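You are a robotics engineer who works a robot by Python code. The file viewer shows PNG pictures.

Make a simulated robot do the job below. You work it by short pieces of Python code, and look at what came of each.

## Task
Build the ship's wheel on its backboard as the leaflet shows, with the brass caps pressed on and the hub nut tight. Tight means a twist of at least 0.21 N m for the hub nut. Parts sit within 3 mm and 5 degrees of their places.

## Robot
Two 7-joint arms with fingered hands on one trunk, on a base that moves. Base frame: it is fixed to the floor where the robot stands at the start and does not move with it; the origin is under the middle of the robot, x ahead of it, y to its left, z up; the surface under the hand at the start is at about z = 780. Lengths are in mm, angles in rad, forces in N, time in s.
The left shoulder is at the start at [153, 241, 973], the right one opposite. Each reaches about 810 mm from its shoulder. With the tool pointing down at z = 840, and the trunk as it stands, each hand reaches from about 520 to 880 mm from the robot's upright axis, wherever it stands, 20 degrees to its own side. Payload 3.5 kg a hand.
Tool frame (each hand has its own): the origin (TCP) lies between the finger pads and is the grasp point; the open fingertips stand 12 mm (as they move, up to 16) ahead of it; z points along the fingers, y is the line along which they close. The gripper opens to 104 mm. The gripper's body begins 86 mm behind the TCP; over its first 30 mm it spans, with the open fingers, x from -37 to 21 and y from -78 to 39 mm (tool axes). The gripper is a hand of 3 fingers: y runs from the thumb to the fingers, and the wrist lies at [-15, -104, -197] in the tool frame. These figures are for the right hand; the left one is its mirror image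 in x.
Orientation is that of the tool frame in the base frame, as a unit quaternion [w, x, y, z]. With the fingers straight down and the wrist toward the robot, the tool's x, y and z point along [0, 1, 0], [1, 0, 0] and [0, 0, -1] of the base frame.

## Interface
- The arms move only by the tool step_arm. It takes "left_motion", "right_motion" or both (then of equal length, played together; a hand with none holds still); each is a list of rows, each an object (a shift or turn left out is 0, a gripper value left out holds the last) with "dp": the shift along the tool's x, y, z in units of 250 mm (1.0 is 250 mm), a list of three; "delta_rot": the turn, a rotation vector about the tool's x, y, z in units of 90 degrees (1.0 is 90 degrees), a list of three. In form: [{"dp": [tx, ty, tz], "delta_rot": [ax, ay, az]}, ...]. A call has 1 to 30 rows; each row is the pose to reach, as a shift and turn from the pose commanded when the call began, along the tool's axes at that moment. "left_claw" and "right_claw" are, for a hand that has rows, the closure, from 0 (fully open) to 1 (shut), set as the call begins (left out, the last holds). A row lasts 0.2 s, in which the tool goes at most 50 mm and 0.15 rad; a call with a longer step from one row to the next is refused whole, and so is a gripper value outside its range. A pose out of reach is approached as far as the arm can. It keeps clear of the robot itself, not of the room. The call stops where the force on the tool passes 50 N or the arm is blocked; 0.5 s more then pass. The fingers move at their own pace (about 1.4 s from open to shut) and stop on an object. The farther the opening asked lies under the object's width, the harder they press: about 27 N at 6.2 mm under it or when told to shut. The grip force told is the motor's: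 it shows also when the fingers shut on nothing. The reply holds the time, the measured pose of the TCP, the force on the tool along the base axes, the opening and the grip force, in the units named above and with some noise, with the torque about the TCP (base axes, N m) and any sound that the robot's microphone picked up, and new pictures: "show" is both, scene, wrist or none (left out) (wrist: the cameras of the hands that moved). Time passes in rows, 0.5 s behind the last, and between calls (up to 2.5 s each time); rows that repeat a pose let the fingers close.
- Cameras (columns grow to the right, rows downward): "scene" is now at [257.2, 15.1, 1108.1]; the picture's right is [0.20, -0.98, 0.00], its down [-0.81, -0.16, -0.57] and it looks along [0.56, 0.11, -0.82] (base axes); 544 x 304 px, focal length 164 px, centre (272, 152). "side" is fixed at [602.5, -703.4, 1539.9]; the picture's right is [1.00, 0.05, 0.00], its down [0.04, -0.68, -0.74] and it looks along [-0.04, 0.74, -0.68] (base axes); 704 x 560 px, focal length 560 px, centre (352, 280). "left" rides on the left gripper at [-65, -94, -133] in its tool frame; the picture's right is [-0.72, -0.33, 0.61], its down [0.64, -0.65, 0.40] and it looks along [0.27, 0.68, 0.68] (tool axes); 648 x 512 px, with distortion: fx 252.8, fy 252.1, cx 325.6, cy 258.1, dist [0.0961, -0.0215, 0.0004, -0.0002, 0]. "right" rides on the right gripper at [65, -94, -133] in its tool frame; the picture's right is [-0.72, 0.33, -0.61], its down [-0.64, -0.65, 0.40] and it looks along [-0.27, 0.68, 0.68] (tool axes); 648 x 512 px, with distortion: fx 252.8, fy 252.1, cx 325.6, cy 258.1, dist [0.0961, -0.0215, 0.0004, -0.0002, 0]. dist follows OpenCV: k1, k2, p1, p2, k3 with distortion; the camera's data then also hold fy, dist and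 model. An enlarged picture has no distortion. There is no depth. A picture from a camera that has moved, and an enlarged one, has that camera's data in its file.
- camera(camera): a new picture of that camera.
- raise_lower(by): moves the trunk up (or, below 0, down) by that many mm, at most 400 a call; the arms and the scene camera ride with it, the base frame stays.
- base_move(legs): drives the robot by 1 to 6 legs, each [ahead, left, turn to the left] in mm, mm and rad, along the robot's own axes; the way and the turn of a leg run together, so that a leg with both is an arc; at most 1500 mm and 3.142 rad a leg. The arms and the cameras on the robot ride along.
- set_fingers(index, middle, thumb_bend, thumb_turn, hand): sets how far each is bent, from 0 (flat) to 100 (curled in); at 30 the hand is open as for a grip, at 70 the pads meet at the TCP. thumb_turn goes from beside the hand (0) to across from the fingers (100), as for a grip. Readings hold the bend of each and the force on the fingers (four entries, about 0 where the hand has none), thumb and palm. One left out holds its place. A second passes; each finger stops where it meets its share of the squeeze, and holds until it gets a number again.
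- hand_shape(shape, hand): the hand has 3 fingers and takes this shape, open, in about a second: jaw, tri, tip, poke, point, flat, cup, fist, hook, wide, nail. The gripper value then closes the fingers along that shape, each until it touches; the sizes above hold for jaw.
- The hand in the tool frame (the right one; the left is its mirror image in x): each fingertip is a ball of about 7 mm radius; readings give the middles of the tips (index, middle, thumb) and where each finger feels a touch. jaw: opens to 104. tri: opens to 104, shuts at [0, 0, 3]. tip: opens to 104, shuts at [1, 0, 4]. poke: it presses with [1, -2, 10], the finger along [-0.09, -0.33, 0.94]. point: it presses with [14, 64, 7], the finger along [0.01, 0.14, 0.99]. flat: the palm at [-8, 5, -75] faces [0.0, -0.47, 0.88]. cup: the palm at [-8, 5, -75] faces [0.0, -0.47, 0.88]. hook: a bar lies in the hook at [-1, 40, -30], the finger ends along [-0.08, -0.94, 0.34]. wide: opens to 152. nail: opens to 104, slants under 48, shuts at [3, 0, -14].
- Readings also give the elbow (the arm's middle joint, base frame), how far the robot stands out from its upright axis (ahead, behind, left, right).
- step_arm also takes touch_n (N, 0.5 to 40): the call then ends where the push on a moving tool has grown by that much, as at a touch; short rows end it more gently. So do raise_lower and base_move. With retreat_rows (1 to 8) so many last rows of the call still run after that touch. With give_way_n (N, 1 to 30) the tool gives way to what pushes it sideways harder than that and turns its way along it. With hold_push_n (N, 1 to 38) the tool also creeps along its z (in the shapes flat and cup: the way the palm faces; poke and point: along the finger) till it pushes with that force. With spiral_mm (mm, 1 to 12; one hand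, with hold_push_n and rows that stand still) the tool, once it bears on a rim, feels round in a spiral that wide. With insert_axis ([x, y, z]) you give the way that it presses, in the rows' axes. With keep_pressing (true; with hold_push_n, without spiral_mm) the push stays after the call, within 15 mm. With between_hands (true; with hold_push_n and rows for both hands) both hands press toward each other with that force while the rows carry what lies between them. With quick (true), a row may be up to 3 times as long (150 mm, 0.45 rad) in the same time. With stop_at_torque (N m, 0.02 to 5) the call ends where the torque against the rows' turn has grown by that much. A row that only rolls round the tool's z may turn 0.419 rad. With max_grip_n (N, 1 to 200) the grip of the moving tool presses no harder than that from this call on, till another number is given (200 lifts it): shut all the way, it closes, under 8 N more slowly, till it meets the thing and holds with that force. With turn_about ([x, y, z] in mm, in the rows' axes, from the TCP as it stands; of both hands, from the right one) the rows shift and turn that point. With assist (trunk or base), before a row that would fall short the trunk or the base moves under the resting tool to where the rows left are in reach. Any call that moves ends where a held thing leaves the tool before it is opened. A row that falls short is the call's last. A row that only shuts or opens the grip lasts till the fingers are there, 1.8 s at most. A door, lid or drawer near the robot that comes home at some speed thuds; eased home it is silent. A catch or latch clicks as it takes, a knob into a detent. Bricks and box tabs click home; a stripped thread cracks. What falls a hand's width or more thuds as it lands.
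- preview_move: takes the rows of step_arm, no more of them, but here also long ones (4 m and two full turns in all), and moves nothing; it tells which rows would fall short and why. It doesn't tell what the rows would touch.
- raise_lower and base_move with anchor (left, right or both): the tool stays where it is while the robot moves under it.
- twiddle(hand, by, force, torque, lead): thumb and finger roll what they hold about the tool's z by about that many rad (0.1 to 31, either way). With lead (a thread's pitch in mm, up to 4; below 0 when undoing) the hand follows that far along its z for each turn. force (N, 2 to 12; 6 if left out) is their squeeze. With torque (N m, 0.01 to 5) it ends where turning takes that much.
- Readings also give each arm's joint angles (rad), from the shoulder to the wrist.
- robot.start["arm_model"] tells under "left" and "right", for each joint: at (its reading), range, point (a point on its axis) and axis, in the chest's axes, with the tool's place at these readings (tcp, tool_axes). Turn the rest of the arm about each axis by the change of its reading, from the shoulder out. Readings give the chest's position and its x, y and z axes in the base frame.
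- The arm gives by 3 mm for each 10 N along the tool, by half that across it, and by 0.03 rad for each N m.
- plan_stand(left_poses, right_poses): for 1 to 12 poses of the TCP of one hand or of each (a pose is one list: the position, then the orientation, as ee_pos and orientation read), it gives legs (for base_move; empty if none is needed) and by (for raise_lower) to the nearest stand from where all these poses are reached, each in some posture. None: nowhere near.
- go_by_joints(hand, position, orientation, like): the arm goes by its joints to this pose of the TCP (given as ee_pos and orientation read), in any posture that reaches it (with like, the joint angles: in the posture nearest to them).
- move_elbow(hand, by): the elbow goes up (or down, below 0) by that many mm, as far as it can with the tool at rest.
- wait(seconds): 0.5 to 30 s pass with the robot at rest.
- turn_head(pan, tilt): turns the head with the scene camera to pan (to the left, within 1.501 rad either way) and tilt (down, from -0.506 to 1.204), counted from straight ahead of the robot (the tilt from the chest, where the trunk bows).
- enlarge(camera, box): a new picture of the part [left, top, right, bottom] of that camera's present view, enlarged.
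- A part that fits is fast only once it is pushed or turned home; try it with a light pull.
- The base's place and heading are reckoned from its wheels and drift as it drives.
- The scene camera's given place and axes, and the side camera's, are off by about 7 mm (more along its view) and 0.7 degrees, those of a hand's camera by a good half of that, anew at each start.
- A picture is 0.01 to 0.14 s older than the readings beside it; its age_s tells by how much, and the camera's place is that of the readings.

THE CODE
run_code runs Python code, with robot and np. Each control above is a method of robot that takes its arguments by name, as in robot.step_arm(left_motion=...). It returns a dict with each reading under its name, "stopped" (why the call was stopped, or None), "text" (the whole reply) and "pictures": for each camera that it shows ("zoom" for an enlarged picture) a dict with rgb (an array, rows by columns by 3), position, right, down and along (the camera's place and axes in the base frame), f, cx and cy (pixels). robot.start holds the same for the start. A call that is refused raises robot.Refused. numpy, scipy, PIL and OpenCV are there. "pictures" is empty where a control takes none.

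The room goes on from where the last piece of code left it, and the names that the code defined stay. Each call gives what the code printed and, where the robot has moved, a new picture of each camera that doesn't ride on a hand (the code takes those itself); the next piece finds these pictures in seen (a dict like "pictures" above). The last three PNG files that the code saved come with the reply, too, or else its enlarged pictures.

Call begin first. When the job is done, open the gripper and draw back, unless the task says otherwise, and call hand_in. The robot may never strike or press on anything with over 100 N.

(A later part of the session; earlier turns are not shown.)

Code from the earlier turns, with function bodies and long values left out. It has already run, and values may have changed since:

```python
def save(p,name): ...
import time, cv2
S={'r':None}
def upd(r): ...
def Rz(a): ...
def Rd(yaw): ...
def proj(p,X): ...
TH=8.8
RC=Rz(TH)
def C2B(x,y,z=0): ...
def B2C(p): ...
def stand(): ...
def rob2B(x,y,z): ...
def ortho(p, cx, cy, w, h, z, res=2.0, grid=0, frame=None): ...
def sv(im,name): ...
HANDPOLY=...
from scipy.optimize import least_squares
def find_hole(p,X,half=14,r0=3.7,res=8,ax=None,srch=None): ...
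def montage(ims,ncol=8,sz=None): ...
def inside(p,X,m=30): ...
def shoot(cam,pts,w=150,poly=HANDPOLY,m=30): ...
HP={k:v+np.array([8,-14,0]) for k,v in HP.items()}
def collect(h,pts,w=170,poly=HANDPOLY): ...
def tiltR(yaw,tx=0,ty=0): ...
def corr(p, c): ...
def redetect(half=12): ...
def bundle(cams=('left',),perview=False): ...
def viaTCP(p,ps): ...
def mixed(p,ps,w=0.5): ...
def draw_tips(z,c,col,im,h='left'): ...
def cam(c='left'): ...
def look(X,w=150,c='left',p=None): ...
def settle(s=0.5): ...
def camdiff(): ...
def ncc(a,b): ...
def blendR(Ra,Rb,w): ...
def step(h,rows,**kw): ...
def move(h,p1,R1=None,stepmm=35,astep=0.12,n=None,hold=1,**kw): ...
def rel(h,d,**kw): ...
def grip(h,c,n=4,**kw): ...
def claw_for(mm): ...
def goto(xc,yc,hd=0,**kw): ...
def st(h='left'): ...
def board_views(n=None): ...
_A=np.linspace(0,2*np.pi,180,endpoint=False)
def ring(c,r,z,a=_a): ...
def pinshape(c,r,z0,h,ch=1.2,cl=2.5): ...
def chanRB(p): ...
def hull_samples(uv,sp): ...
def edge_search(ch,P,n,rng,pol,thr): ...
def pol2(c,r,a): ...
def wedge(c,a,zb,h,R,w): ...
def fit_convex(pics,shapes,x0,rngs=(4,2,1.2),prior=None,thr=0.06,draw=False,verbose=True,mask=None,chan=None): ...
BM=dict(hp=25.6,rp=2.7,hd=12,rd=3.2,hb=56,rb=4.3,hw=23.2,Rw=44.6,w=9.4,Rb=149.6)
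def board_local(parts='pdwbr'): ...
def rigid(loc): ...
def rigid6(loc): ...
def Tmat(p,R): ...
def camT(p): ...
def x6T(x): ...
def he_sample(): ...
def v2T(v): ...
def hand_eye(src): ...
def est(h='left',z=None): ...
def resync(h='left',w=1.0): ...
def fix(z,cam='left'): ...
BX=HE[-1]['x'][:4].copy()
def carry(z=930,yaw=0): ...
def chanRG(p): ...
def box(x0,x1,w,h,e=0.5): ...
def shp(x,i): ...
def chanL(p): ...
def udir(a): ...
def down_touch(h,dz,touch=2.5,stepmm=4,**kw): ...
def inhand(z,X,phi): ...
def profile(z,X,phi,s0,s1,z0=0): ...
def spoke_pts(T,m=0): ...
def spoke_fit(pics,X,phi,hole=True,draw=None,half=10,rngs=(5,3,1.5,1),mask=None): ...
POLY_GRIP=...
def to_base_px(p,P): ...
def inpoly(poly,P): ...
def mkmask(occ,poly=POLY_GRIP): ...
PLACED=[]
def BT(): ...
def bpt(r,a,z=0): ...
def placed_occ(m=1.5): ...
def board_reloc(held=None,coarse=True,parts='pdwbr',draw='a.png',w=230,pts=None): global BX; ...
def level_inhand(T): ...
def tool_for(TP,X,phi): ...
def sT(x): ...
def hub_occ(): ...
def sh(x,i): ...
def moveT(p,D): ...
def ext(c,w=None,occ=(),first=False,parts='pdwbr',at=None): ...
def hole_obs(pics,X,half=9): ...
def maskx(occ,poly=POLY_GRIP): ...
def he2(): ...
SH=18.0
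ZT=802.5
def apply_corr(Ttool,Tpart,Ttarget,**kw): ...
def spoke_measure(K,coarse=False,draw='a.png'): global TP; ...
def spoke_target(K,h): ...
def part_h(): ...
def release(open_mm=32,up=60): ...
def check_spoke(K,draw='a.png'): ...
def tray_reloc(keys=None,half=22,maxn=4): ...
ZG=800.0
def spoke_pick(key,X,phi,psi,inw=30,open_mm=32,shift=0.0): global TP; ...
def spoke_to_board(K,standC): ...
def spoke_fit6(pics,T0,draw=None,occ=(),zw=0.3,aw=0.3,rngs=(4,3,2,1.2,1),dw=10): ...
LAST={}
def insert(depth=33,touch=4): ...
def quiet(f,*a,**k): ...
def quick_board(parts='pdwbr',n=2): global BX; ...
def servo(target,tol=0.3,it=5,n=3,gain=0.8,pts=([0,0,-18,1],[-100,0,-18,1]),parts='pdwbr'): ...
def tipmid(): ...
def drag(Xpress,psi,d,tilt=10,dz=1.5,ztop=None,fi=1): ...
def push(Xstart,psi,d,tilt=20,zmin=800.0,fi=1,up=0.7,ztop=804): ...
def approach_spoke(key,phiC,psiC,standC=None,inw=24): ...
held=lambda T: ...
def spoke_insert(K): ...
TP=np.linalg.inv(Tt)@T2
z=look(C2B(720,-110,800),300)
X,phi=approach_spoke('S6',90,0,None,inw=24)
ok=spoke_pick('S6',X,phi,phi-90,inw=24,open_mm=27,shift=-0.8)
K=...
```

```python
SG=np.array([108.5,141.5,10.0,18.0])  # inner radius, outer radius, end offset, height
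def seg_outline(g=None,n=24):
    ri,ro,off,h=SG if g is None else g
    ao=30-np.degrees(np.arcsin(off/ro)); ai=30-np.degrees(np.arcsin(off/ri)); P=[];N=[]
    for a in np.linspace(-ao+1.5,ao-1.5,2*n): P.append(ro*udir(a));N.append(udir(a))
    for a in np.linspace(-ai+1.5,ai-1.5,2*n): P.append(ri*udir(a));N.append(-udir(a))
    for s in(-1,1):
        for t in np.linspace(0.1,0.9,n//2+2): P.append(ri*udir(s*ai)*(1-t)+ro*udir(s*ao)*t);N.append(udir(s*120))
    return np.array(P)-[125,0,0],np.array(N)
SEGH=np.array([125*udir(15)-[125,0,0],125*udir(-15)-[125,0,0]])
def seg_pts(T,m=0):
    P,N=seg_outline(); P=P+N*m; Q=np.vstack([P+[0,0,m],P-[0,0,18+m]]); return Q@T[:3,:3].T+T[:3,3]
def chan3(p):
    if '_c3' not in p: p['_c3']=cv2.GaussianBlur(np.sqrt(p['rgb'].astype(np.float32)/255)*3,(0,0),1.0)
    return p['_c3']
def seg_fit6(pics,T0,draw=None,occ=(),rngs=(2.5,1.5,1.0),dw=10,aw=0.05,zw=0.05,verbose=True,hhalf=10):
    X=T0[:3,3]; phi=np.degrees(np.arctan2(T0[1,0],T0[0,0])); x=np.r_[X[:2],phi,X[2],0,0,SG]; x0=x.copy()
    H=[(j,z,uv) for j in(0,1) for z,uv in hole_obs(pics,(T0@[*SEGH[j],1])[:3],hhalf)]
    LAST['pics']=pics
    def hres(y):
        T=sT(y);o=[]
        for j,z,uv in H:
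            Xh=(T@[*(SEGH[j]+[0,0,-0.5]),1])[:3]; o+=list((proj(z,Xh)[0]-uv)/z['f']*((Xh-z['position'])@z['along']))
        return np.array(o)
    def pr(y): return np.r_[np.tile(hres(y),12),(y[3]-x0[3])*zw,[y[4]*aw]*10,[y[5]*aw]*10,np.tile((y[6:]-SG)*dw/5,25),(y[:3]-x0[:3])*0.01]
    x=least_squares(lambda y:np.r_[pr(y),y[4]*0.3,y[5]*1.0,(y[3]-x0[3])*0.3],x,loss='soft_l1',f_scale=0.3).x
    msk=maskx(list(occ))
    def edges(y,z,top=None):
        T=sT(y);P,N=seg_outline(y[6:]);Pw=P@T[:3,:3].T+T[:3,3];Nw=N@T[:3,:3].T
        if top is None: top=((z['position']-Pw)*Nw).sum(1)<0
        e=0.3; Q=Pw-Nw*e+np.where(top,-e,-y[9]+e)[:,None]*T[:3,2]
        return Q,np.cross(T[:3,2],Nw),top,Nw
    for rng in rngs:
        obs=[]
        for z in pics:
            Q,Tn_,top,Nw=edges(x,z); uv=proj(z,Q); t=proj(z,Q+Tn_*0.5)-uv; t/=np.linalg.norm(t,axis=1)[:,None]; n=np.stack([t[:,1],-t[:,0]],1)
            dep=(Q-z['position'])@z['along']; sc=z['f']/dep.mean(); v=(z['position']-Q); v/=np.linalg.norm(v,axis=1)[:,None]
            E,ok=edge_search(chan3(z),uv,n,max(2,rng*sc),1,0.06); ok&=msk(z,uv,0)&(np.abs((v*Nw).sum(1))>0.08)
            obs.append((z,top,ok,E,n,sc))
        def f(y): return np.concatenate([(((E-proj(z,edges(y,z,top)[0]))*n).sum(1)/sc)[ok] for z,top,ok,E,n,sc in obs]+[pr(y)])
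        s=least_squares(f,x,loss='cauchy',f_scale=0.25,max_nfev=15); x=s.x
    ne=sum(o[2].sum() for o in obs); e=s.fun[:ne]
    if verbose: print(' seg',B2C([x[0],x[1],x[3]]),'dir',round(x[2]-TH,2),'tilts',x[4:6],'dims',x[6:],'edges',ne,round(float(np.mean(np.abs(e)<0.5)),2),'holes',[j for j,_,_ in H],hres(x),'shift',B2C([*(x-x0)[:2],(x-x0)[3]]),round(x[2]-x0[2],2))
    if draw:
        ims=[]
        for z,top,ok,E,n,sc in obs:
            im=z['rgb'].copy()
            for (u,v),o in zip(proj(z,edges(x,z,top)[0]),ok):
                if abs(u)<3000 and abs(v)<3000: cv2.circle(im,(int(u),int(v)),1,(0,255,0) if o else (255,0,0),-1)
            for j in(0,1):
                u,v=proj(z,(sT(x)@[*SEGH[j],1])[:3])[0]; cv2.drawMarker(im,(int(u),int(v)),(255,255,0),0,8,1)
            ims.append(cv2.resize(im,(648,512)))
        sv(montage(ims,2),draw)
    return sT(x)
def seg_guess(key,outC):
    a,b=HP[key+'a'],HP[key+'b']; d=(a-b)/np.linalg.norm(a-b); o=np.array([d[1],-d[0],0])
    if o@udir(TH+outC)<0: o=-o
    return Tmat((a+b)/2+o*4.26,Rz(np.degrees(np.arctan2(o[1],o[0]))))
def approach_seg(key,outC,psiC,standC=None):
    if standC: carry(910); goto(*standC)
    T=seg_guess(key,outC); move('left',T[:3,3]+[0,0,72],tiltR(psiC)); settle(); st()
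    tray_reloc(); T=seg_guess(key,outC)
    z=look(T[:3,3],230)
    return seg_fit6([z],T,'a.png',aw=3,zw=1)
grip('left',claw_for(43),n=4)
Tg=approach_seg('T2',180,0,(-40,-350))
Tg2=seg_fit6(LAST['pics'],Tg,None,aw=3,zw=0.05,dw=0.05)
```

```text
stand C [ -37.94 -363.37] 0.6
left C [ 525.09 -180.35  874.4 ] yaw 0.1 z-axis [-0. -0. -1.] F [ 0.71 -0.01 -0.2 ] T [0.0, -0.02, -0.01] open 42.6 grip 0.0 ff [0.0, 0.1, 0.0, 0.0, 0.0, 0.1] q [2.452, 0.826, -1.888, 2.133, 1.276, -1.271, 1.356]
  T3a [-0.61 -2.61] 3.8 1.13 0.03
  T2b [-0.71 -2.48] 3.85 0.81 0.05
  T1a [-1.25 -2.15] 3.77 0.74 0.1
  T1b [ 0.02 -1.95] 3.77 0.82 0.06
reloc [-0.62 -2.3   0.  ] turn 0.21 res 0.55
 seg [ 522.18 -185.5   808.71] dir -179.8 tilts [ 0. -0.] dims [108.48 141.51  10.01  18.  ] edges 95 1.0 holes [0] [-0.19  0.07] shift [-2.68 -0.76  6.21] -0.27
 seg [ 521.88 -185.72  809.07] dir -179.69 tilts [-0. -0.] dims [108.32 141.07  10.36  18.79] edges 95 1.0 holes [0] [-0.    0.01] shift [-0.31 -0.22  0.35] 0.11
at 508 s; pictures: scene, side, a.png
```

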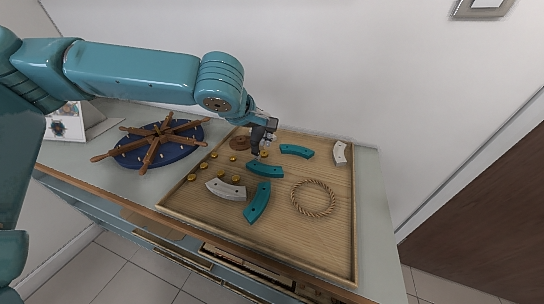

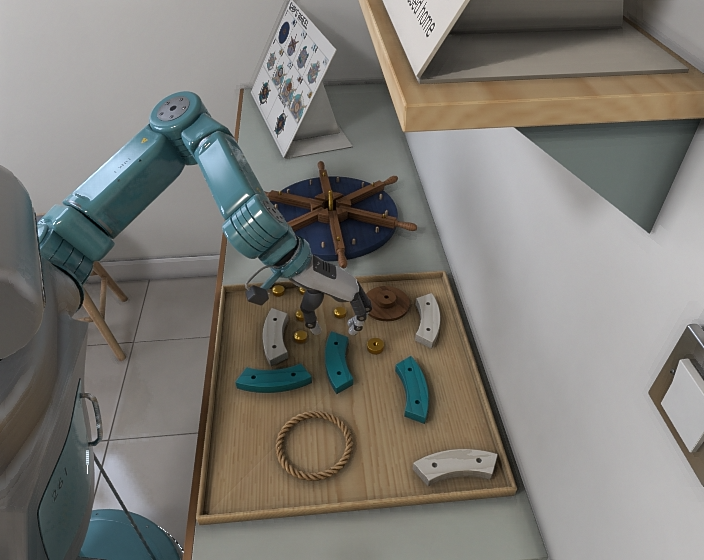

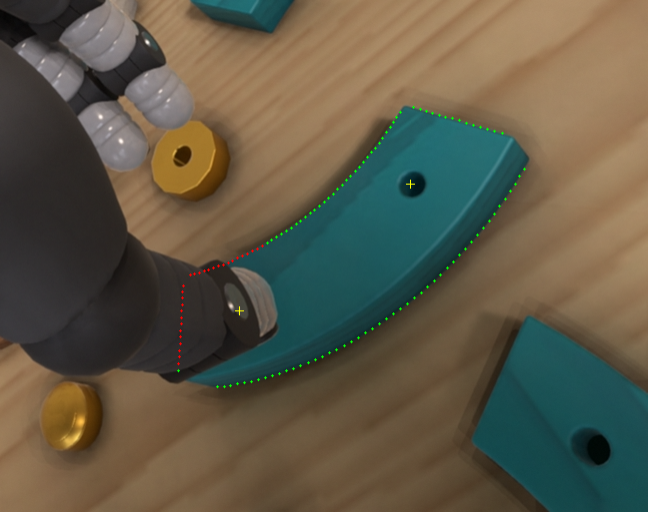

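```python
T=seg_guess('T2',180); T[2,3]=803.5
Tg=seg_fit6(LAST['pics'],T,'a.png',aw=3,zw=300,dw=0.05)
```

```text
seg [ 524.59 -185.18  803.5 ] dir -179.55 tilts [-0. -0.] dims [107.87 142.57   9.81  16.65] edges 96 0.99 holes [0] [-0.01  0.01] shift [-0.27 -0.44  0.  ] -0.02
at 508 s; pictures: a.png
```

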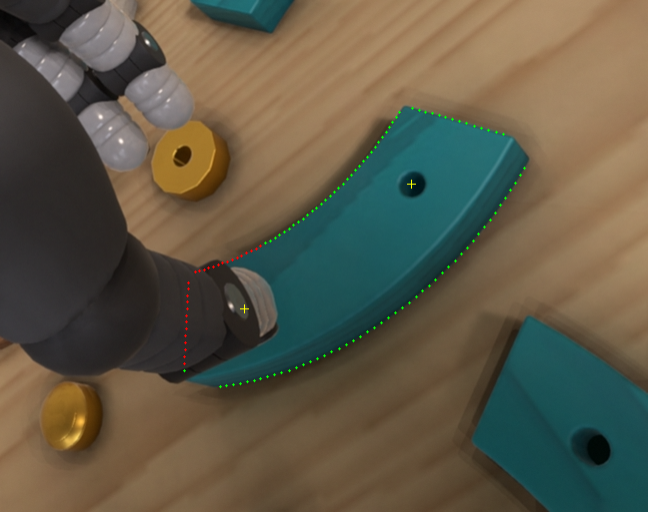

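```python
SG=np.array([107.9,142.1,9.8,18.0])
def placed_occ(m=1.5):
    o=[]
    for kind,a in PLACED:
        A=BX[2]+a
        if kind=='spoke': o.append(spoke_pts(Tmat(bpt(125,A,SH),Rz(A)),m))
        if kind=='seg': o.append(seg_pts(Tmat(bpt(125,A,SH),Rz(A)),m))
        if kind=='cap': o.append(np.vstack([ring(bpt(125,A),12,BX[3]+z) for z in(18,34)]))
    return o
def seg_pick(key,T,fingers_out,open_mm=43,shift=0.0,zg=ZG):
    global TP
    a=np.degrees(np.arctan2(T[1,0],T[0,0])); R=Rd(a if fingers_out else a+180)
    G=T[:3,3]+R[:,1]*(0.7+shift); G[2]=822
    if abs(S['r']['left_opening']-open_mm)>2: grip('left',claw_for(open_mm),n=4)
    move('left',G,R,hold=2)
    r=down_touch('left',822-zg,touch=2.5); st()
    if r['stopped'] and est()[0][2]>zg+2: print('touched early',r.get('left_touch')); return False
    Tt=Tmat(*est())
    grip('left',1.0,n=4,max_grip_n=16); settle(); st(); print(S['r']['left_fingertips'],S['r'].get('left_touch'))
    TP=np.linalg.inv(Tt)@T; TP[1,3]=-1.0; TP[2,3]=-5.0; print('TP',TP[:3,3])
    rel('left',[0,0,24],stepmm=8,hold=0); rel('left',[0,0,60]); st(); HP.pop(key+'a',None); HP.pop(key+'b',None)
    return True
def seg_target(K,h): A=BX[2]+K; return Tmat(bpt(125,A,SH+h),Rz(A))
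SPTS=([*SEGH[0][:2],-18,1],[*SEGH[1][:2],-18,1])
def seg_measure(K,draw='a.png',dw=10):
    global TP
    pics=board_reloc(held,coarse=False,draw=None); Tt=pics[0]['tool']; T0=Tt@TP
    occ=[held(Tt)]; es=[ext('side',occ=occ),ext('scene',occ=occ)]
    z=look(T0[:3,3]+[0,0,-8],290)
    Ts=seg_fit6([z]+es,T0,draw,dw=dw); TP=np.linalg.inv(Tt)@Ts
    L=np.linalg.inv(seg_target(K,0))@Ts
    print(' hole mouths off (radial,lateral,height)',[(L@q-q)[:3] for q in np.array(SPTS)],'TP',TP[:3,3])
    return Tt,Ts
def seg_to_board(K,standC,dw=10):
    o,th=stand(); Tg=seg_target(K,70)@np.linalg.inv(TP); pt,Rt=Tg[:3,3],Tg[:3,:3]
    move('left',rob2B(500,170,905),Rz(th-TH)@Rt)
    goto(*standC)
    move('left',pt+[0,0,10],Rt); settle(); st(); print('elbow C',B2C(S['r']['left_elbow']))
    board_reloc(held,draw=None)
    Tg=seg_target(K,34)@np.linalg.inv(TP); move('left',Tg[:3,3],Tg[:3,:3]); settle()
    return seg_measure(K,dw=dw)
held=lambda T:seg_pts(T@TP,2)
ok=seg_pick('T2',Tg,False)
if ok:
    K=150; Tt,Ts=seg_to_board(K,(-110,50),dw=0.3)
```

```text
left C [ 527.52 -182.96  800.  ] yaw 0.1 z-axis [-0.  0. -1.] F [-0.32  0.56 -0.3 ] T [0.03, 0.02, -0.02] open 42.6 grip 0.1 ff [0.0, 0.0, 0.1, 0.0, 0.1, 0.0] q [2.313, 0.81, -1.979, 2.175, 1.052, -1.201, 1.492]
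left C [ 527.52 -182.96  800.2 ] yaw 0.1 z-axis [-0. -0. -1.] F [0.14 0.28 0.  ] T [0.0, 0.0, -0.02] open 29.4 grip 15.5 ff [8.7, 6.4, 0.1, 0.0, 14.8, 0.1] q [2.313, 0.81, -1.979, 2.175, 1.052, -1.201, 1.492]
[[-5.6, 20.3, 4.1], [11.3, 20.7, 4.5], [-0.1, -24.5, 2.7]] [[-6.8, 16.3, 3.4], [12.0, 17.8, 4.2], [0.0, -18.9, 2.6]]
TP [-1.56 -1.   -5.  ]
left C [ 524.55 -183.2   885.2 ] yaw 0.5 z-axis [-0. -0. -1.] F [-1.53 -0.07  0.3 ] T [0.02, -0.04, 0.01] open 30.7 grip 15.7 ff [8.9, 6.2, 0.0, 0.1, 15.2, 0.0] q [2.44, 0.813, -1.859, 2.121, 1.288, -1.297, 1.356]
stand C [-114.04   64.1 ] 1.11
left C [417.6  237.81 890.6 ] yaw 4.0 z-axis [-0.  0. -1.] F [ 0.14 -1.03 -0.7 ] T [-0.03, 0.0, 0.01] open 30.7 grip 16.2 ff [9.0, 6.2, 0.1, 0.0, 15.2, 0.0] q [2.482, 0.813, -1.831, 2.218, 1.321, -1.379, 1.478]
elbow C [ 218.96  511.73 1104.6 ]
 coarse shift [-1.06  2.11 -1.81] 0.26
fit n 671 median |e| 0.11 inl 0.99
 board [539.78 250.35 798.96] a 34.22 change [-0.62 -0.11  1.36] -0.06
fit n 585 median |e| 0.13 inl 0.99
 board [539.45 250.67 800.35] a 34.17 change [-0.33  0.32  1.38] -0.05
fit n 468 median |e| 0.11 inl 0.86
  side corr [-2.04  2.31  0.93] 0.14 [-0.    0.01]
fit n 326 median |e| 0.01 inl 0.92
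  scene corr [-1.19  0.    0.87] -0.0 [ 0.01 -0.01]
 seg [413.43 238.06 853.53] dir -175.63 tilts [-1.6   0.48] dims [107.77 141.67  10.04  18.14] edges 250 0.94 holes [0, 0, 0, 1] [-0.15 -0.04 -0.1  -0.06  0.09  0.32  0.07  0.1 ] shift [-1.51  0.05  0.6 ] 0.14
 hole mouths off (radial,lateral,height) [array([ 2.  ,  3.54, 35.34]), array([ 2.23,  3.54, 34.8 ])] TP [-1.41 -2.5  -5.59]
at 522 s; pictures: scene, side, a.png
```

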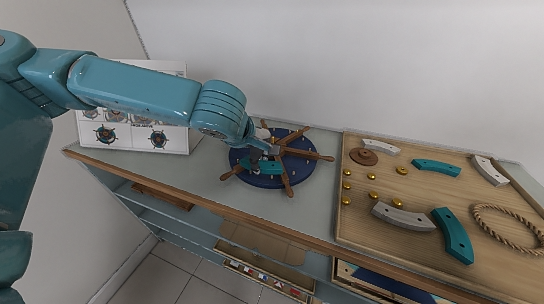

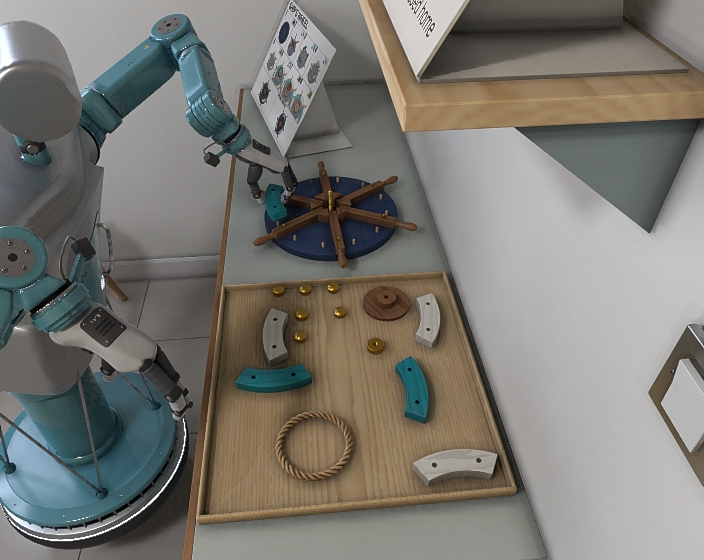

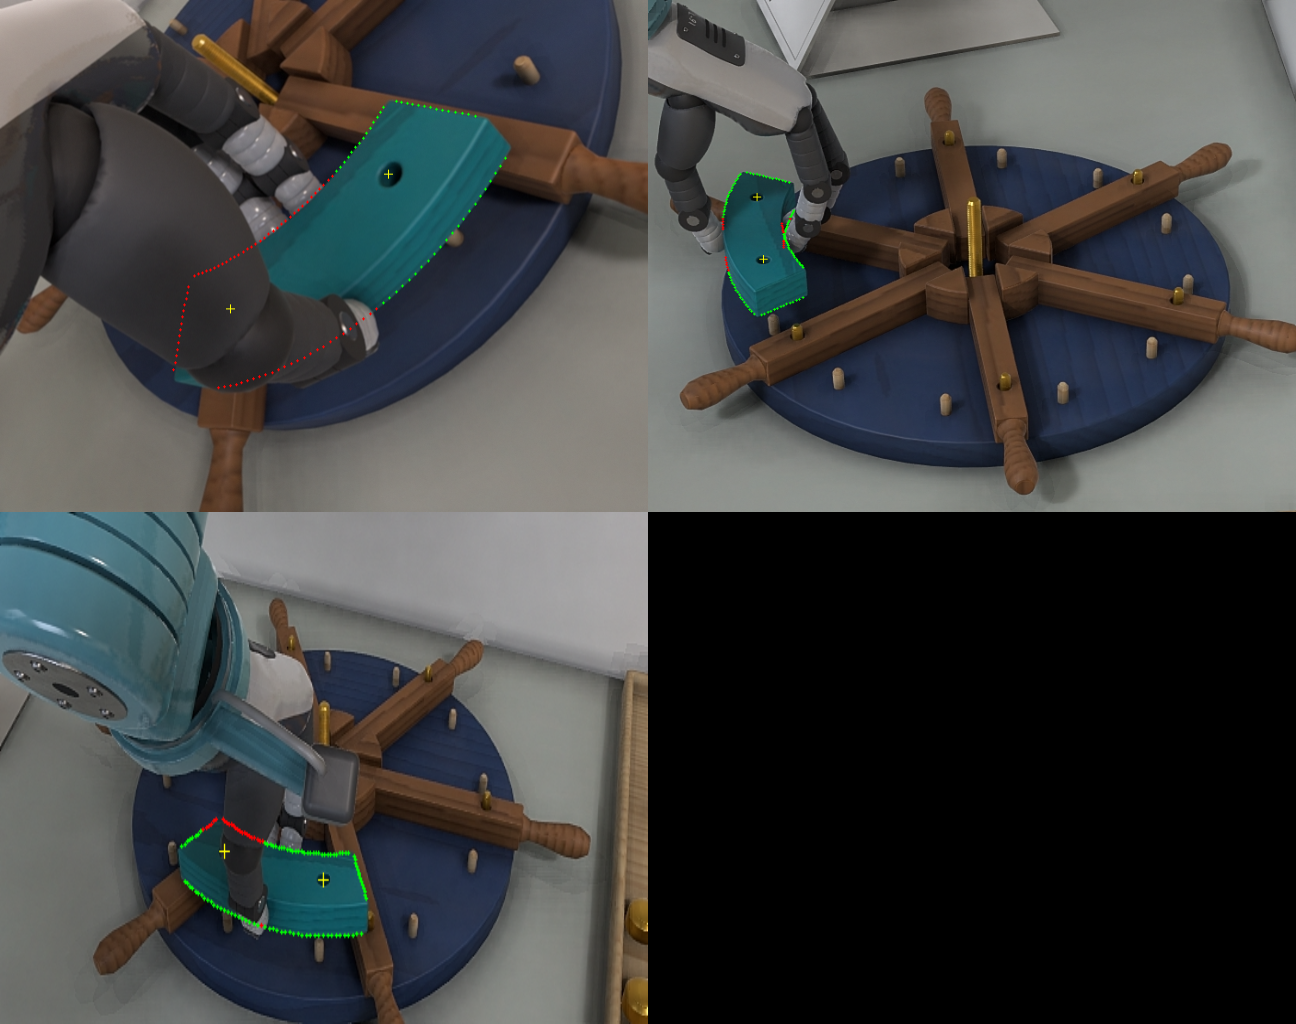

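```python
SG=np.array([107.85,141.85,10.0,18.1])
def seg_insert(K):
    servo(lambda:seg_target(K,22),tol=0.6,it=2,pts=SPTS)
    quiet(seg_measure,K,draw=None)
    servo(lambda:seg_target(K,20.5),tol=0.45,it=4,pts=SPTS)
    for i in range(2): r=rel('left',[0,0,-3.3],hold=1)
    settle(); servo(lambda:seg_target(K,13.7),tol=0.45,it=3,pts=SPTS)
    for i in range(3):
        r=rel('left',[0,0,-1.8],hold=1); settle()
    Tt,Ts=seg_measure(K); st()
    L=np.linalg.inv(seg_target(K,0))@Ts; hs=[(L@q-q)[2] for q in np.array(SPTS)]
    if max(hs)>10.2 or abs(hs[0]-hs[1])>1.5: print('NOT ENTERED',hs); return False
    h=insert(max(hs)+3)
    if h<1.5:
        release(45); PLACED.append(('seg',K)); settle(); save(look(bpt(125,BX[2]+K,10),300),'a.png'); return True
    seg_measure(K); return False
print(seg_insert(K))
```

```text
err [ 2.09  3.47 13.42  2.31  3.47 12.88]
  err [0.55 0.4  2.5  0.78 0.41 2.46]
  err [-0.23  0.12  0.25 -0.55  0.12  0.22]
  err [-0.59  0.21  1.27 -0.55  0.21  1.7 ]
  err [0.06 0.29 0.52 0.07 0.29 0.54]
  err [0.01 0.37 1.28 0.06 0.37 1.25]
  err [ 0.51 -0.79 -0.25  0.58 -0.79  0.17]
  err [ 0.16  0.45 -0.29  0.23  0.45 -0.45]
  err [-0.76  0.11 -0.27 -0.67  0.11 -0.41]
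fit n 484 median |e| 0.13 inl 0.97
 board [538.84 250.86 799.83] a 34.21 change [-0.78  0.54 -0.08] 0.07
fit n 457 median |e| 0.11 inl 0.88
  side corr [-0.39  0.33 -0.45] 0.04 [-0.01  0.01]
fit n 308 median |e| 0.02 inl 0.88
  scene corr [-0.42  0.19 -0.35] 0.06 [ 0.   -0.01]
 seg [414.68 241.82 825.83] dir -176.29 tilts [ 0.18 -0.32] dims [107.86 141.84  10.    18.09] edges 249 0.92 holes [0, 0, 0, 1] [-0.08 -0.11 -0.04 -0.07  0.01  0.24  0.07  0.07] shift [ 0.06  0.22 -0.04] -0.57
 hole mouths off (radial,lateral,height) [array([-0.29, -0.16,  7.83]), array([-0.85, -0.16,  8.19])] TP [-1.46 -2.74 -5.16]
left C [416.46 243.55 819.5 ] yaw 3.4 z-axis [-0. -0. -1.] F [-0.38  0.16 -1.4 ] T [0.0, -0.01, 0.02] open 29.1 grip 15.9 ff [8.8, 6.5, 0.0, 0.0, 15.8, 0.1] q [2.353, 0.829, -1.939, 2.283, 1.096, -1.306, 1.585]
STOPPED: stopped in row 6 (left hand): the force on the tool changed by as much as was asked; the commanded pose now lies on the row's line, as far along as the tool got
left C [418.47 243.45 812.  ] yaw 3.4 z-axis [-0. -0. -1.] F [0.13 0.18 1.7 ] T [0.0, 0.01, -0.04] open 30.0 grip 15.7 ff [9.2, 6.5, 0.0, 0.0, 15.9, 0.1] q [2.33, 0.829, -1.946, 2.286, 1.066, -1.302, 1.595]
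bottom above board -0.36325518660294165
True
at 539 s; pictures: scene, side, a.png
```

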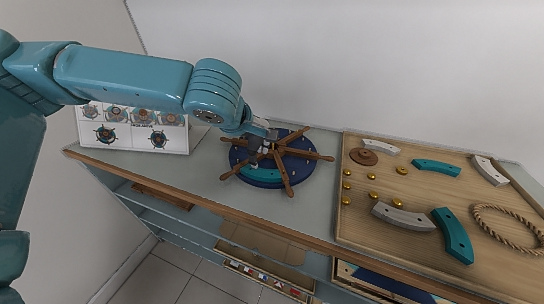

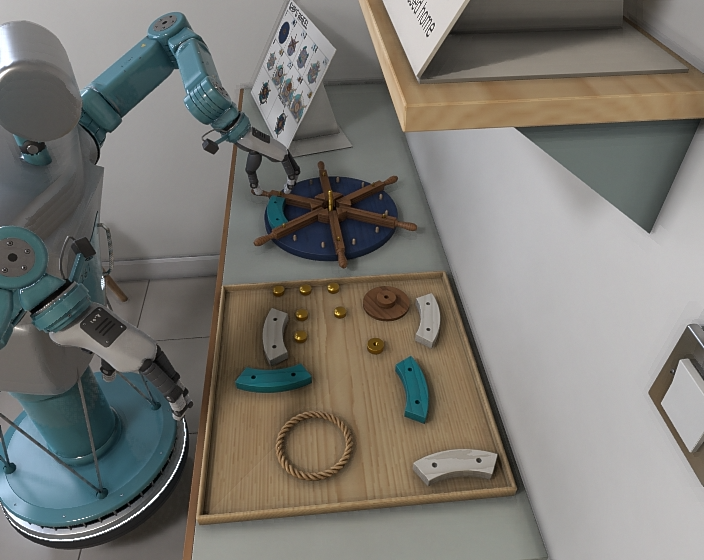

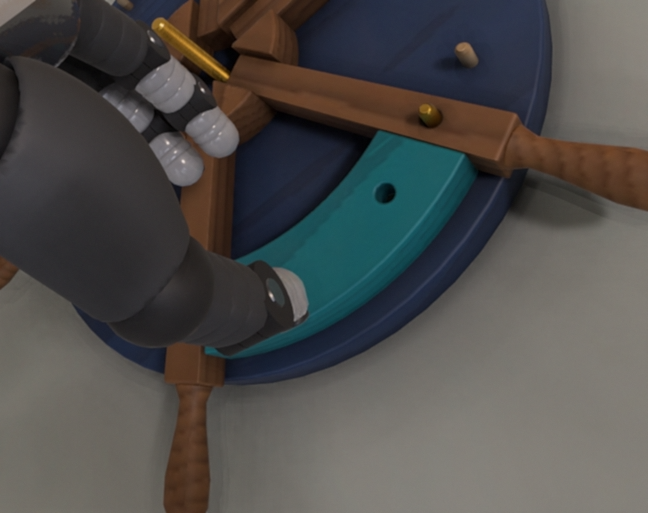

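```python
def approach_seg(key,outC,psiC,standC=None):
    if standC: carry(910); goto(*standC)
    T=seg_guess(key,outC); move('left',T[:3,3]+[0,0,72],tiltR(psiC)); settle(); st()
    tray_reloc(); T=seg_guess(key,outC); T[2,3]=803.5
    z=look(T[:3,3],260)
    T=seg_fit6([z],T,'a.png',aw=3,zw=300); c=B2C(T[:3,3]); sv(ortho(z,c[0],c[1],170,150,803.5,4,10),'b.png')
    return T
Tg=approach_seg('T1',0,0,(-10,-420))
ok=seg_pick('T1',Tg,True)
if ok:
    K=30; Tt,Ts=seg_to_board(K,(-30,100))
```

```text
stand C [   0.08 -430.88] 1.8
left C [ 651.29 -254.13  873.8 ] yaw 0.1 z-axis [ 0.  0. -1.] F [ 0.5  -0.68 -0.4 ] T [-0.01, 0.0, 0.01] open 44.8 grip 0.0 ff [0.0, 0.0, 0.0, 0.0, 0.0, 0.0] q [2.304, 0.653, -1.82, 1.714, 1.286, -1.187, 1.119]
  T1b [1.25 3.71] 3.87 0.87 0.05
  W2b [1.11 4.  ] 3.83 0.78 0.04
  W2a [1.08 4.47] 3.8 0.85 0.05
  W1a [-1.49  5.73] 3.7 0.7 0.1
reloc [0.34 4.32 0.  ] turn 0.48 res 1.19
 seg [ 653.27 -249.76  803.5 ] dir 1.23 tilts [-0.  0.] dims [107.86 141.87   9.96  18.1 ] edges 103 0.98 holes [1] [-0.   -0.13] shift [ 0.37 -0.82  0.  ] 0.68
left C [ 651.95 -249.88  801.  ] yaw 1.0 z-axis [ 0.  0. -1.] F [ 0.3  -0.05  0.5 ] T [0.01, 0.0, -0.04] open 44.8 grip 0.1 ff [0.0, 0.1, 0.0, 0.1, 0.0, 0.1] q [2.211, 0.66, -1.904, 1.758, 1.134, -1.094, 1.243]
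left C [ 651.82 -250.06  800.9 ] yaw 1.0 z-axis [ 0.  0. -1.] F [-0.32  0.56  0.2 ] T [0.02, 0.04, 0.0] open 28.4 grip 16.0 ff [10.3, 5.4, 0.0, 0.1, 15.7, 0.0] q [2.211, 0.66, -1.904, 1.758, 1.134, -1.094, 1.244]
[[-6.7, 21.0, 4.0], [10.6, 21.4, 4.1], [0.5, -21.4, 3.6]] [[-4.5, 16.9, 4.9], [11.0, 15.7, 4.1], [0.5, -16.9, 2.5]]
TP [ 0.31 -1.   -5.  ]
left C [ 653.29 -249.08  883.6 ] yaw 1.0 z-axis [ 0.  0. -1.] F [-0.27  0.24 -0.6 ] T [0.02, -0.01, 0.02] open 28.4 grip 16.2 ff [10.3, 5.6, 0.0, 0.1, 15.7, 0.0] q [2.361, 0.648, -1.857, 1.702, 1.332, -1.182, 1.114]
stand C [-35.45 103.04] -0.03
left C [596.46 365.65 891.4 ] yaw 64.1 z-axis [-0.    0.01 -1.  ] F [-0.42 -0.74 -0.7 ] T [0.03, 0.0, -0.02] open 28.2 grip 16.2 ff [9.8, 5.1, 0.0, 0.0, 14.9, 0.0] q [2.484, 0.55, -2.04, 1.606, 1.457, -1.714, 2.026]
elbow C [ 348.31  480.47 1119.3 ]
Traceback (most recent call last):
  File "code93", line 12, in <module>
    K=30; Tt,Ts=seg_to_board(K,(-30,100))
                ~~~~~~~~~~~~^^^^^^^^^^^^^
  File "code91", line 40, in seg_to_board
    board_reloc(held,draw=None)
    ~~~~~~~~~~~^^^^^^^^^^^^^^^^
  File "code38", line 48, in board_reloc
    x,_=fit_convex([p],rigid(board_local('r')),BX,rngs=(18,10,5),thr=0.04,mask=mkmask(occ),prior=lambda y:np.r_[(y[2]-BX[2])*3,(y[3]-BX[3])*10],verbose=False)
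        ~~~~~~~~~~^^^^^^^^^^^^^^^^^^^^^^^^^^^^^^^^^^^^^^^^^^^^^^^^^^^^^^^^^^^^^^^^^^^^^^^^^^^^^^^^^^^^^^^^^^^^^^^^^^^^^^^^^^^^^^^^^^^^^^^^^^^^^^^^^^^^^^^^^^^^
  File "code29", line 25, in fit_convex
    J=np.vstack(rows);b=np.concatenate(rhs)
ValueError: need at least one array to concatenate
at 562 s; pictures: scene, side, a.png, b.png
```

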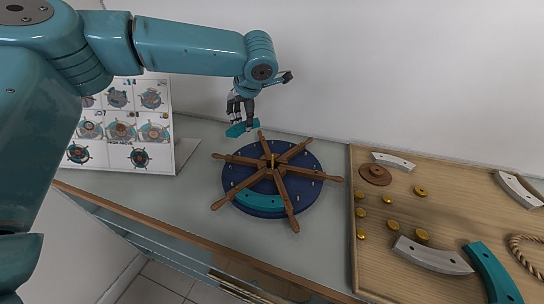

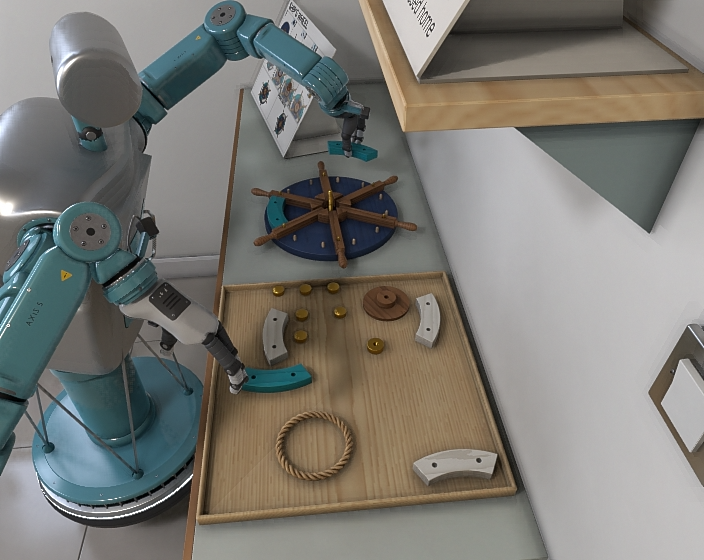

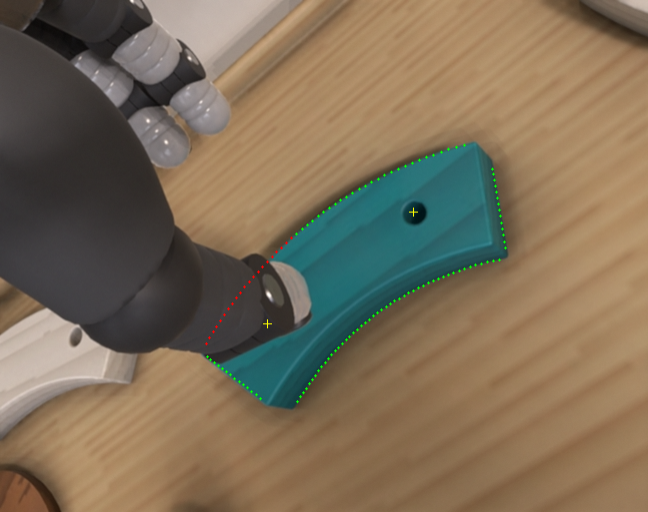

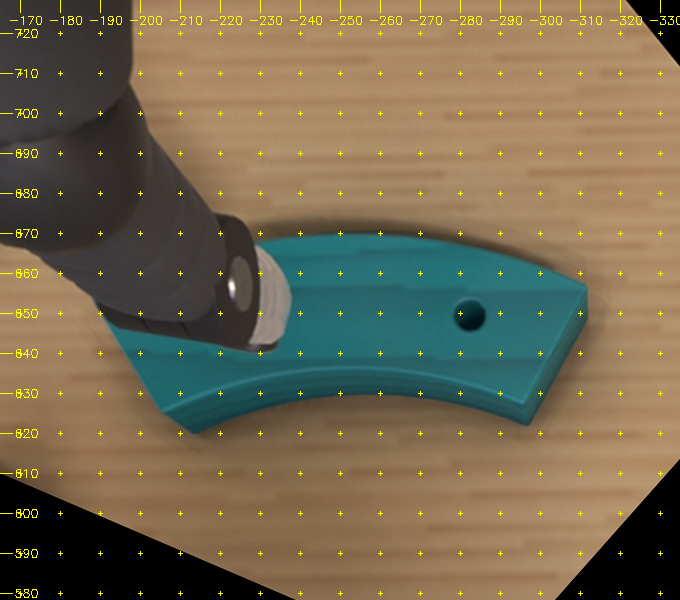

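```python
def fit_convex(pics,shapes,x0,rngs=(4,2,1.2),prior=None,thr=0.06,draw=False,verbose=True,mask=None,chan=None):
    x=np.array(x0,float); chan=chan or chanRB
    def keep(p,Pt):
        D=Pt-p['position']; dep=D@p['along']; return (dep>25)&(np.linalg.norm(D,axis=1)<2.0*dep)
    for rng in rngs:
        rows=[];rhs=[]
        for i,p in enumerate(pics):
            S0=shapes(x,i); SJ=[]
            for m in range(len(x)):
                y=x.copy();y[m]+=0.01; SJ.append(shapes(y,i))
            for j,(Pt,pol,spm) in enumerate(S0):
                kp=keep(p,Pt)
                if not kp.all() and (len(Pt)<200 or kp.sum()<40): continue
                Pt=Pt[kp]; dep=(Pt-p['position'])@p['along']
                uv=proj(p,Pt); H,W=p['rgb'].shape[:2]
                if uv[:,0].max()<0 or uv[:,0].min()>W or uv[:,1].max()<0 or uv[:,1].min()>H: continue
                sc=p['f']/dep.mean(); P,n=hull_samples(uv,max(2,spm*sc))
                E,ok=edge_search(chan(p),P,n,max(2,rng*sc),pol,thr)
                if not kp.all() and ok.any(): ok&=np.min(np.linalg.norm(P[:,None]-uv[None],axis=2),1)<8*sc
                if mask is not None and ok.any(): ok[ok]=mask(p,P[ok],j)
                if ok.sum()<3: continue
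                E,n,P=E[ok],n[ok],P[ok]
                sup=(n@uv.T); top=np.argsort(-sup,1)[:,:2]; a,b=uv[top[:,0]],uv[top[:,1]]
                tt=np.clip(((P-a)*(b-a)).sum(1)/np.maximum(((b-a)**2).sum(1),1e-9),0,1)[:,None]
                Js=[]
                for m in range(len(x)):
                    du=proj(p,SJ[m][j][0][kp])-uv; Js.append(((du[top[:,0]]*(1-tt)+du[top[:,1]]*tt)*n).sum(1)/0.01/sc)
                rows.append(np.stack(Js,1)); rhs.append(((E-P)*n).sum(1)/sc)
        J=np.vstack(rows);b=np.concatenate(rhs)
        s=least_squares(lambda d:(b-J@d) if prior is None else np.r_[b-J@d,prior(x+d)],np.zeros(len(x)),loss='cauchy',f_scale=max(0.25,rng/6)); x=x+s.x
    e=s.fun[:len(b)]
    if verbose: print('fit n',len(e),'median |e| %.2f'%np.median(np.abs(e)),'inl %.2f'%np.mean(np.abs(e)<0.5))
    ims=[]
    if draw:
        for i,p in enumerate(pics):
            im=p['rgb'].copy()
            for Pt,pol,spm in shapes(x,i):
                kp=keep(p,Pt)
                if kp.sum()<3: continue
                h=cv2.convexHull((proj(p,Pt[kp])-0.5).astype(np.float32))[:,0]
                cv2.polylines(im,[np.clip(h*16,-1e6,1e6).astype(np.int32)],True,(0,255,0),1,cv2.LINE_AA,4)
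            ims.append(cv2.resize(im,(648,512)) if im.shape[:2]!=(513,648) else im[:512])
    return x,ims
def visible(p,X,poly=HANDPOLY,m=14):
    D=np.array(X)-p['position']; dep=D@p['along']
    if dep<30 or np.linalg.norm(D)>2*dep: return False
    u,v=proj(p,X)[0]; H,W=p['rgb'].shape[:2]
    if not(m<u<W-m and m<v<H-m): return False
    return poly is None or cv2.pointPolygonTest(poly,(float(u),float(v)),True)<-3
save(cam(),'b.png')
pics=board_reloc(held)
```

```text
coarse shift [ 0.55  0.08 -1.81] 0.6
fit n 232 median |e| 0.10 inl 0.97
 board [539.01 250.87 798.93] a 34.57 change [-0.38 -0.07  0.91] -0.24
at 562 s; pictures: b.png, a.png
```

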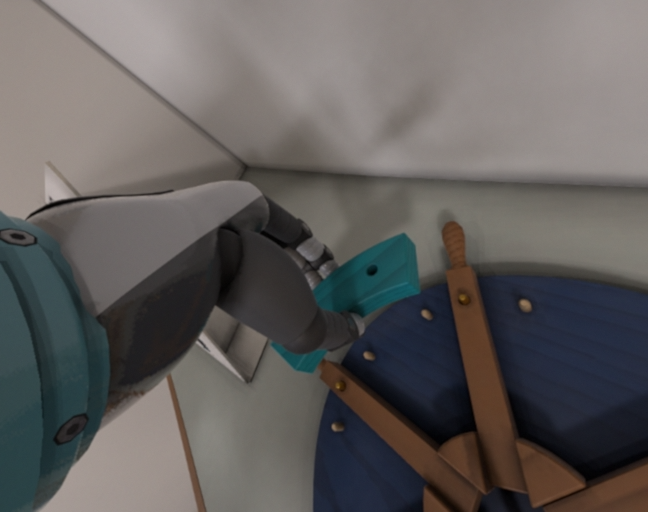

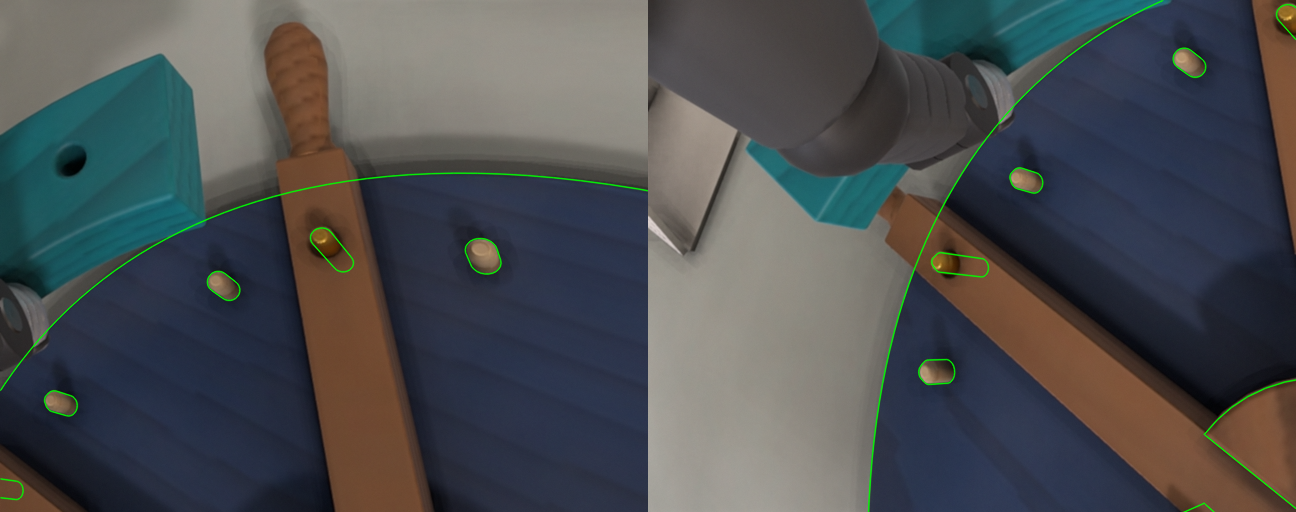

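```python
def chanGB(p):
    if '_gb' not in p:
        im=p['rgb'].astype(np.float32); p['_gb']=cv2.GaussianBlur(np.log((im[...,1]+6)/(im[...,2]+6)),(0,0),1.0)
    return p['_gb']
import inspect
def fit_convex(pics,shapes,x0,rngs=(4,2,1.2),prior=None,thr=0.06,draw=False,verbose=True,mask=None,chan=None):
    x=np.array(x0,float); chan=chan or chanRB
    def keep(p,Pt):
        D=Pt-p['position']; dep=D@p['along']; return (dep>25)&(np.linalg.norm(D,axis=1)<2.0*dep)
    for rng in rngs:
        rows=[];rhs=[]
        for i,p in enumerate(pics):
            S0=shapes(x,i); SJ=[]
            for m in range(len(x)):
                y=x.copy();y[m]+=0.01; SJ.append(shapes(y,i))
            for j,(Pt,pol,spm) in enumerate(S0):
                ch=chan; top_=False
                if isinstance(pol,tuple): pol,ch=pol; top_=True
                kp=keep(p,Pt)
                if not kp.all() and (len(Pt)<200 or kp.sum()<40): continue
                Pt=Pt[kp]; dep=(Pt-p['position'])@p['along']
                uv=proj(p,Pt); H,W=p['rgb'].shape[:2]
                if uv[:,0].max()<0 or uv[:,0].min()>W or uv[:,1].max()<0 or uv[:,1].min()>H: continue
                sc=p['f']/dep.mean(); P,n=hull_samples(uv,max(2,spm*sc))
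                E,ok=edge_search(ch(p),P,n,max(2,rng*sc),pol,thr)
                if not kp.all() and ok.any(): ok&=np.min(np.linalg.norm(P[:,None]-uv[None],axis=2),1)<8*sc
                if mask is not None and ok.any(): ok[ok]=mask(p,P[ok],-1 if top_ else j)
                if ok.sum()<3: continue
                E,n,P=E[ok],n[ok],P[ok]
                sup=(n@uv.T); top=np.argsort(-sup,1)[:,:2]; a,b=uv[top[:,0]],uv[top[:,1]]
                tt=np.clip(((P-a)*(b-a)).sum(1)/np.maximum(((b-a)**2).sum(1),1e-9),0,1)[:,None]
                Js=[]
                for m in range(len(x)):
                    du=proj(p,SJ[m][j][0][kp])-uv; Js.append(((du[top[:,0]]*(1-tt)+du[top[:,1]]*tt)*n).sum(1)/0.01/sc)
                rows.append(np.stack(Js,1)); rhs.append(((E-P)*n).sum(1)/sc)
        J=np.vstack(rows);b=np.concatenate(rhs)
        s=least_squares(lambda d:(b-J@d) if prior is None else np.r_[b-J@d,prior(x+d)],np.zeros(len(x)),loss='cauchy',f_scale=max(0.25,rng/6)); x=x+s.x
    e=s.fun[:len(b)]; LAST['cov']=np.linalg.pinv(s.jac.T@s.jac)
    if verbose: print('fit n',len(e),'median |e| %.2f'%np.median(np.abs(e)),'inl %.2f'%np.mean(np.abs(e)<0.5))
    ims=[]
    if draw:
        for i,p in enumerate(pics):
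            im=p['rgb'].copy()
            for Pt,pol,spm in shapes(x,i):
                kp=keep(p,Pt)
                if kp.sum()<3: continue
                h=cv2.convexHull((proj(p,Pt[kp])-0.5).astype(np.float32))[:,0]
                cv2.polylines(im,[np.clip(h*16,-1e6,1e6).astype(np.int32)],True,(0,255,0),1,cv2.LINE_AA,4)
            ims.append(cv2.resize(im,(648,512)) if im.shape[:2]!=(513,648) else im[:512])
    return x,ims
def board_local(parts='pdwbr'):
    c=np.zeros(2);o=[];m=BM; segs=[a%360 for k,a in PLACED if k=='seg']; caps=[a%360 for k,a in PLACED if k=='cap']
    for k in range(6):
        if 'p' in parts and 60*k not in caps: o.append((pinshape(pol2(c,125,60*k),m['rp'],18,m['hp']-18),(-1,chanGB),0.5))
        if 'd' in parts and 60*k+30 not in segs:
            for s in (-1,1): o.append((pinshape(pol2(c,125,60*k+30+s*15),m['rd'],0,m['hd']),-1,0.7))
        if 'w' in parts: o.append((wedge(c,30+60*k,0,m['hw'],m['Rw'],m['w']),-1,2.0))
    if 'b' in parts: o.append((pinshape(c,m['rb']-0.1,24,m['hb']-24,1,1.5),(-1,chanGB),1.0))
    if 'r' in parts: o.append((np.vstack([ring(c,m['Rb'],-1,_A),ring(c,m['Rb']-1,0,_A),ring(c,m['Rb'],-17,_A)]),1,2.5))
    return o
class Placed(np.ndarray): pass
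_po=placed_occ
def placed_occ(m=1.5): return [o.view(Placed) for o in _po(m)]
def mkmask(occ,poly=POLY_GRIP):
    def m(p,P,j):
        ok=np.ones(len(P),bool) if poly is None else ~inpoly(poly,to_base_px(p,P))
        for O in occ:
            if j==-1 and isinstance(O,Placed): continue
            O=np.asarray(O); D=O-p['position']; dep=D@p['along']; kp=(dep>10)&(np.linalg.norm(D,axis=1)<2.2*dep)
            if kp.sum()<3: continue
            ok&=~inpoly(cv2.convexHull(proj(p,O[kp]).astype(np.float32))[:,0],P)
        return ok
    return m
def board_cands(p,n):
    c=[bpt(0,0,30)]+[bpt(125,BX[2]+60*k,12) for k in range(6)]
    c=[X for X in c if visible(p,X,POLY_GRIP,10)]; return sorted(c,key=lambda X:np.linalg.norm(X-p['position']))[:n]
def board_prior(B0): return lambda y:np.r_[(y[3]-B0[3])*1,(y[2]-B0[2])*1,(y[:2]-B0[:2])*0.2]
def quick_board(parts='pdwbr',n=3,w=260,draw=None):
    global BX
    p=cam(); occ=[held(p['tool'])] if held else []
    pics=[look(X,w,p=p) for X in board_cands(p,n)]
    x,ims=fit_convex(pics,rigid(board_local(parts)),BX,rngs=(2.5,1.5,1),mask=mkmask(occ+placed_occ()),verbose=False,prior=board_prior(BX.copy()),draw=bool(draw))
    if draw: sv(montage(ims,2),draw); print('sd',np.sqrt(np.diag(LAST['cov']))*0.3,'change',x-BX)
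    BX=x; return p['tool']
quick_board(draw='b.png')
Tg=seg_target(K,34)@np.linalg.inv(TP); move('left',Tg[:3,3],Tg[:3,:3]); settle()
Tt,Ts=seg_measure(K); quick_board(draw='c.png')
```

```text
sd [0.04 0.04 0.02 0.09] change [-0.01 -0.03 -0.   -0.08]
fit n 227 median |e| 0.08 inl 0.90
 board [539.2  251.48 799.44] a 34.48 change [0.21 0.64 0.59] -0.08
fit n 739 median |e| 0.15 inl 0.86
  side corr [0.37 0.76 0.01] 0.26 [ 0.17 -0.07]
fit n 533 median |e| 0.01 inl 0.90
  scene corr [ 0.65  0.88 -0.88] -0.04 [0.01 0.09]
 seg [593.48 365.37 851.59] dir 63.83 tilts [0.89 0.76] dims [107.87 141.84  10.02  18.07] edges 308 0.93 holes [0, 0, 1, 1] [-0.01  0.04 -0.   -0.19 -0.08 -0.17  0.02 -0.02] shift [-0.43  0.08  0.4 ] -0.68
 hole mouths off (radial,lateral,height) [array([ 1.26,  0.36, 34.65]), array([ 0.51,  0.37, 33.8 ])] TP [ 0.73 -1.12 -5.4 ]
sd [0.05 0.05 0.03 0.08] change [ 0.01 -0.02 -0.    0.01]
at 563 s; pictures: scene, side, b.png, a.png, c.png
```

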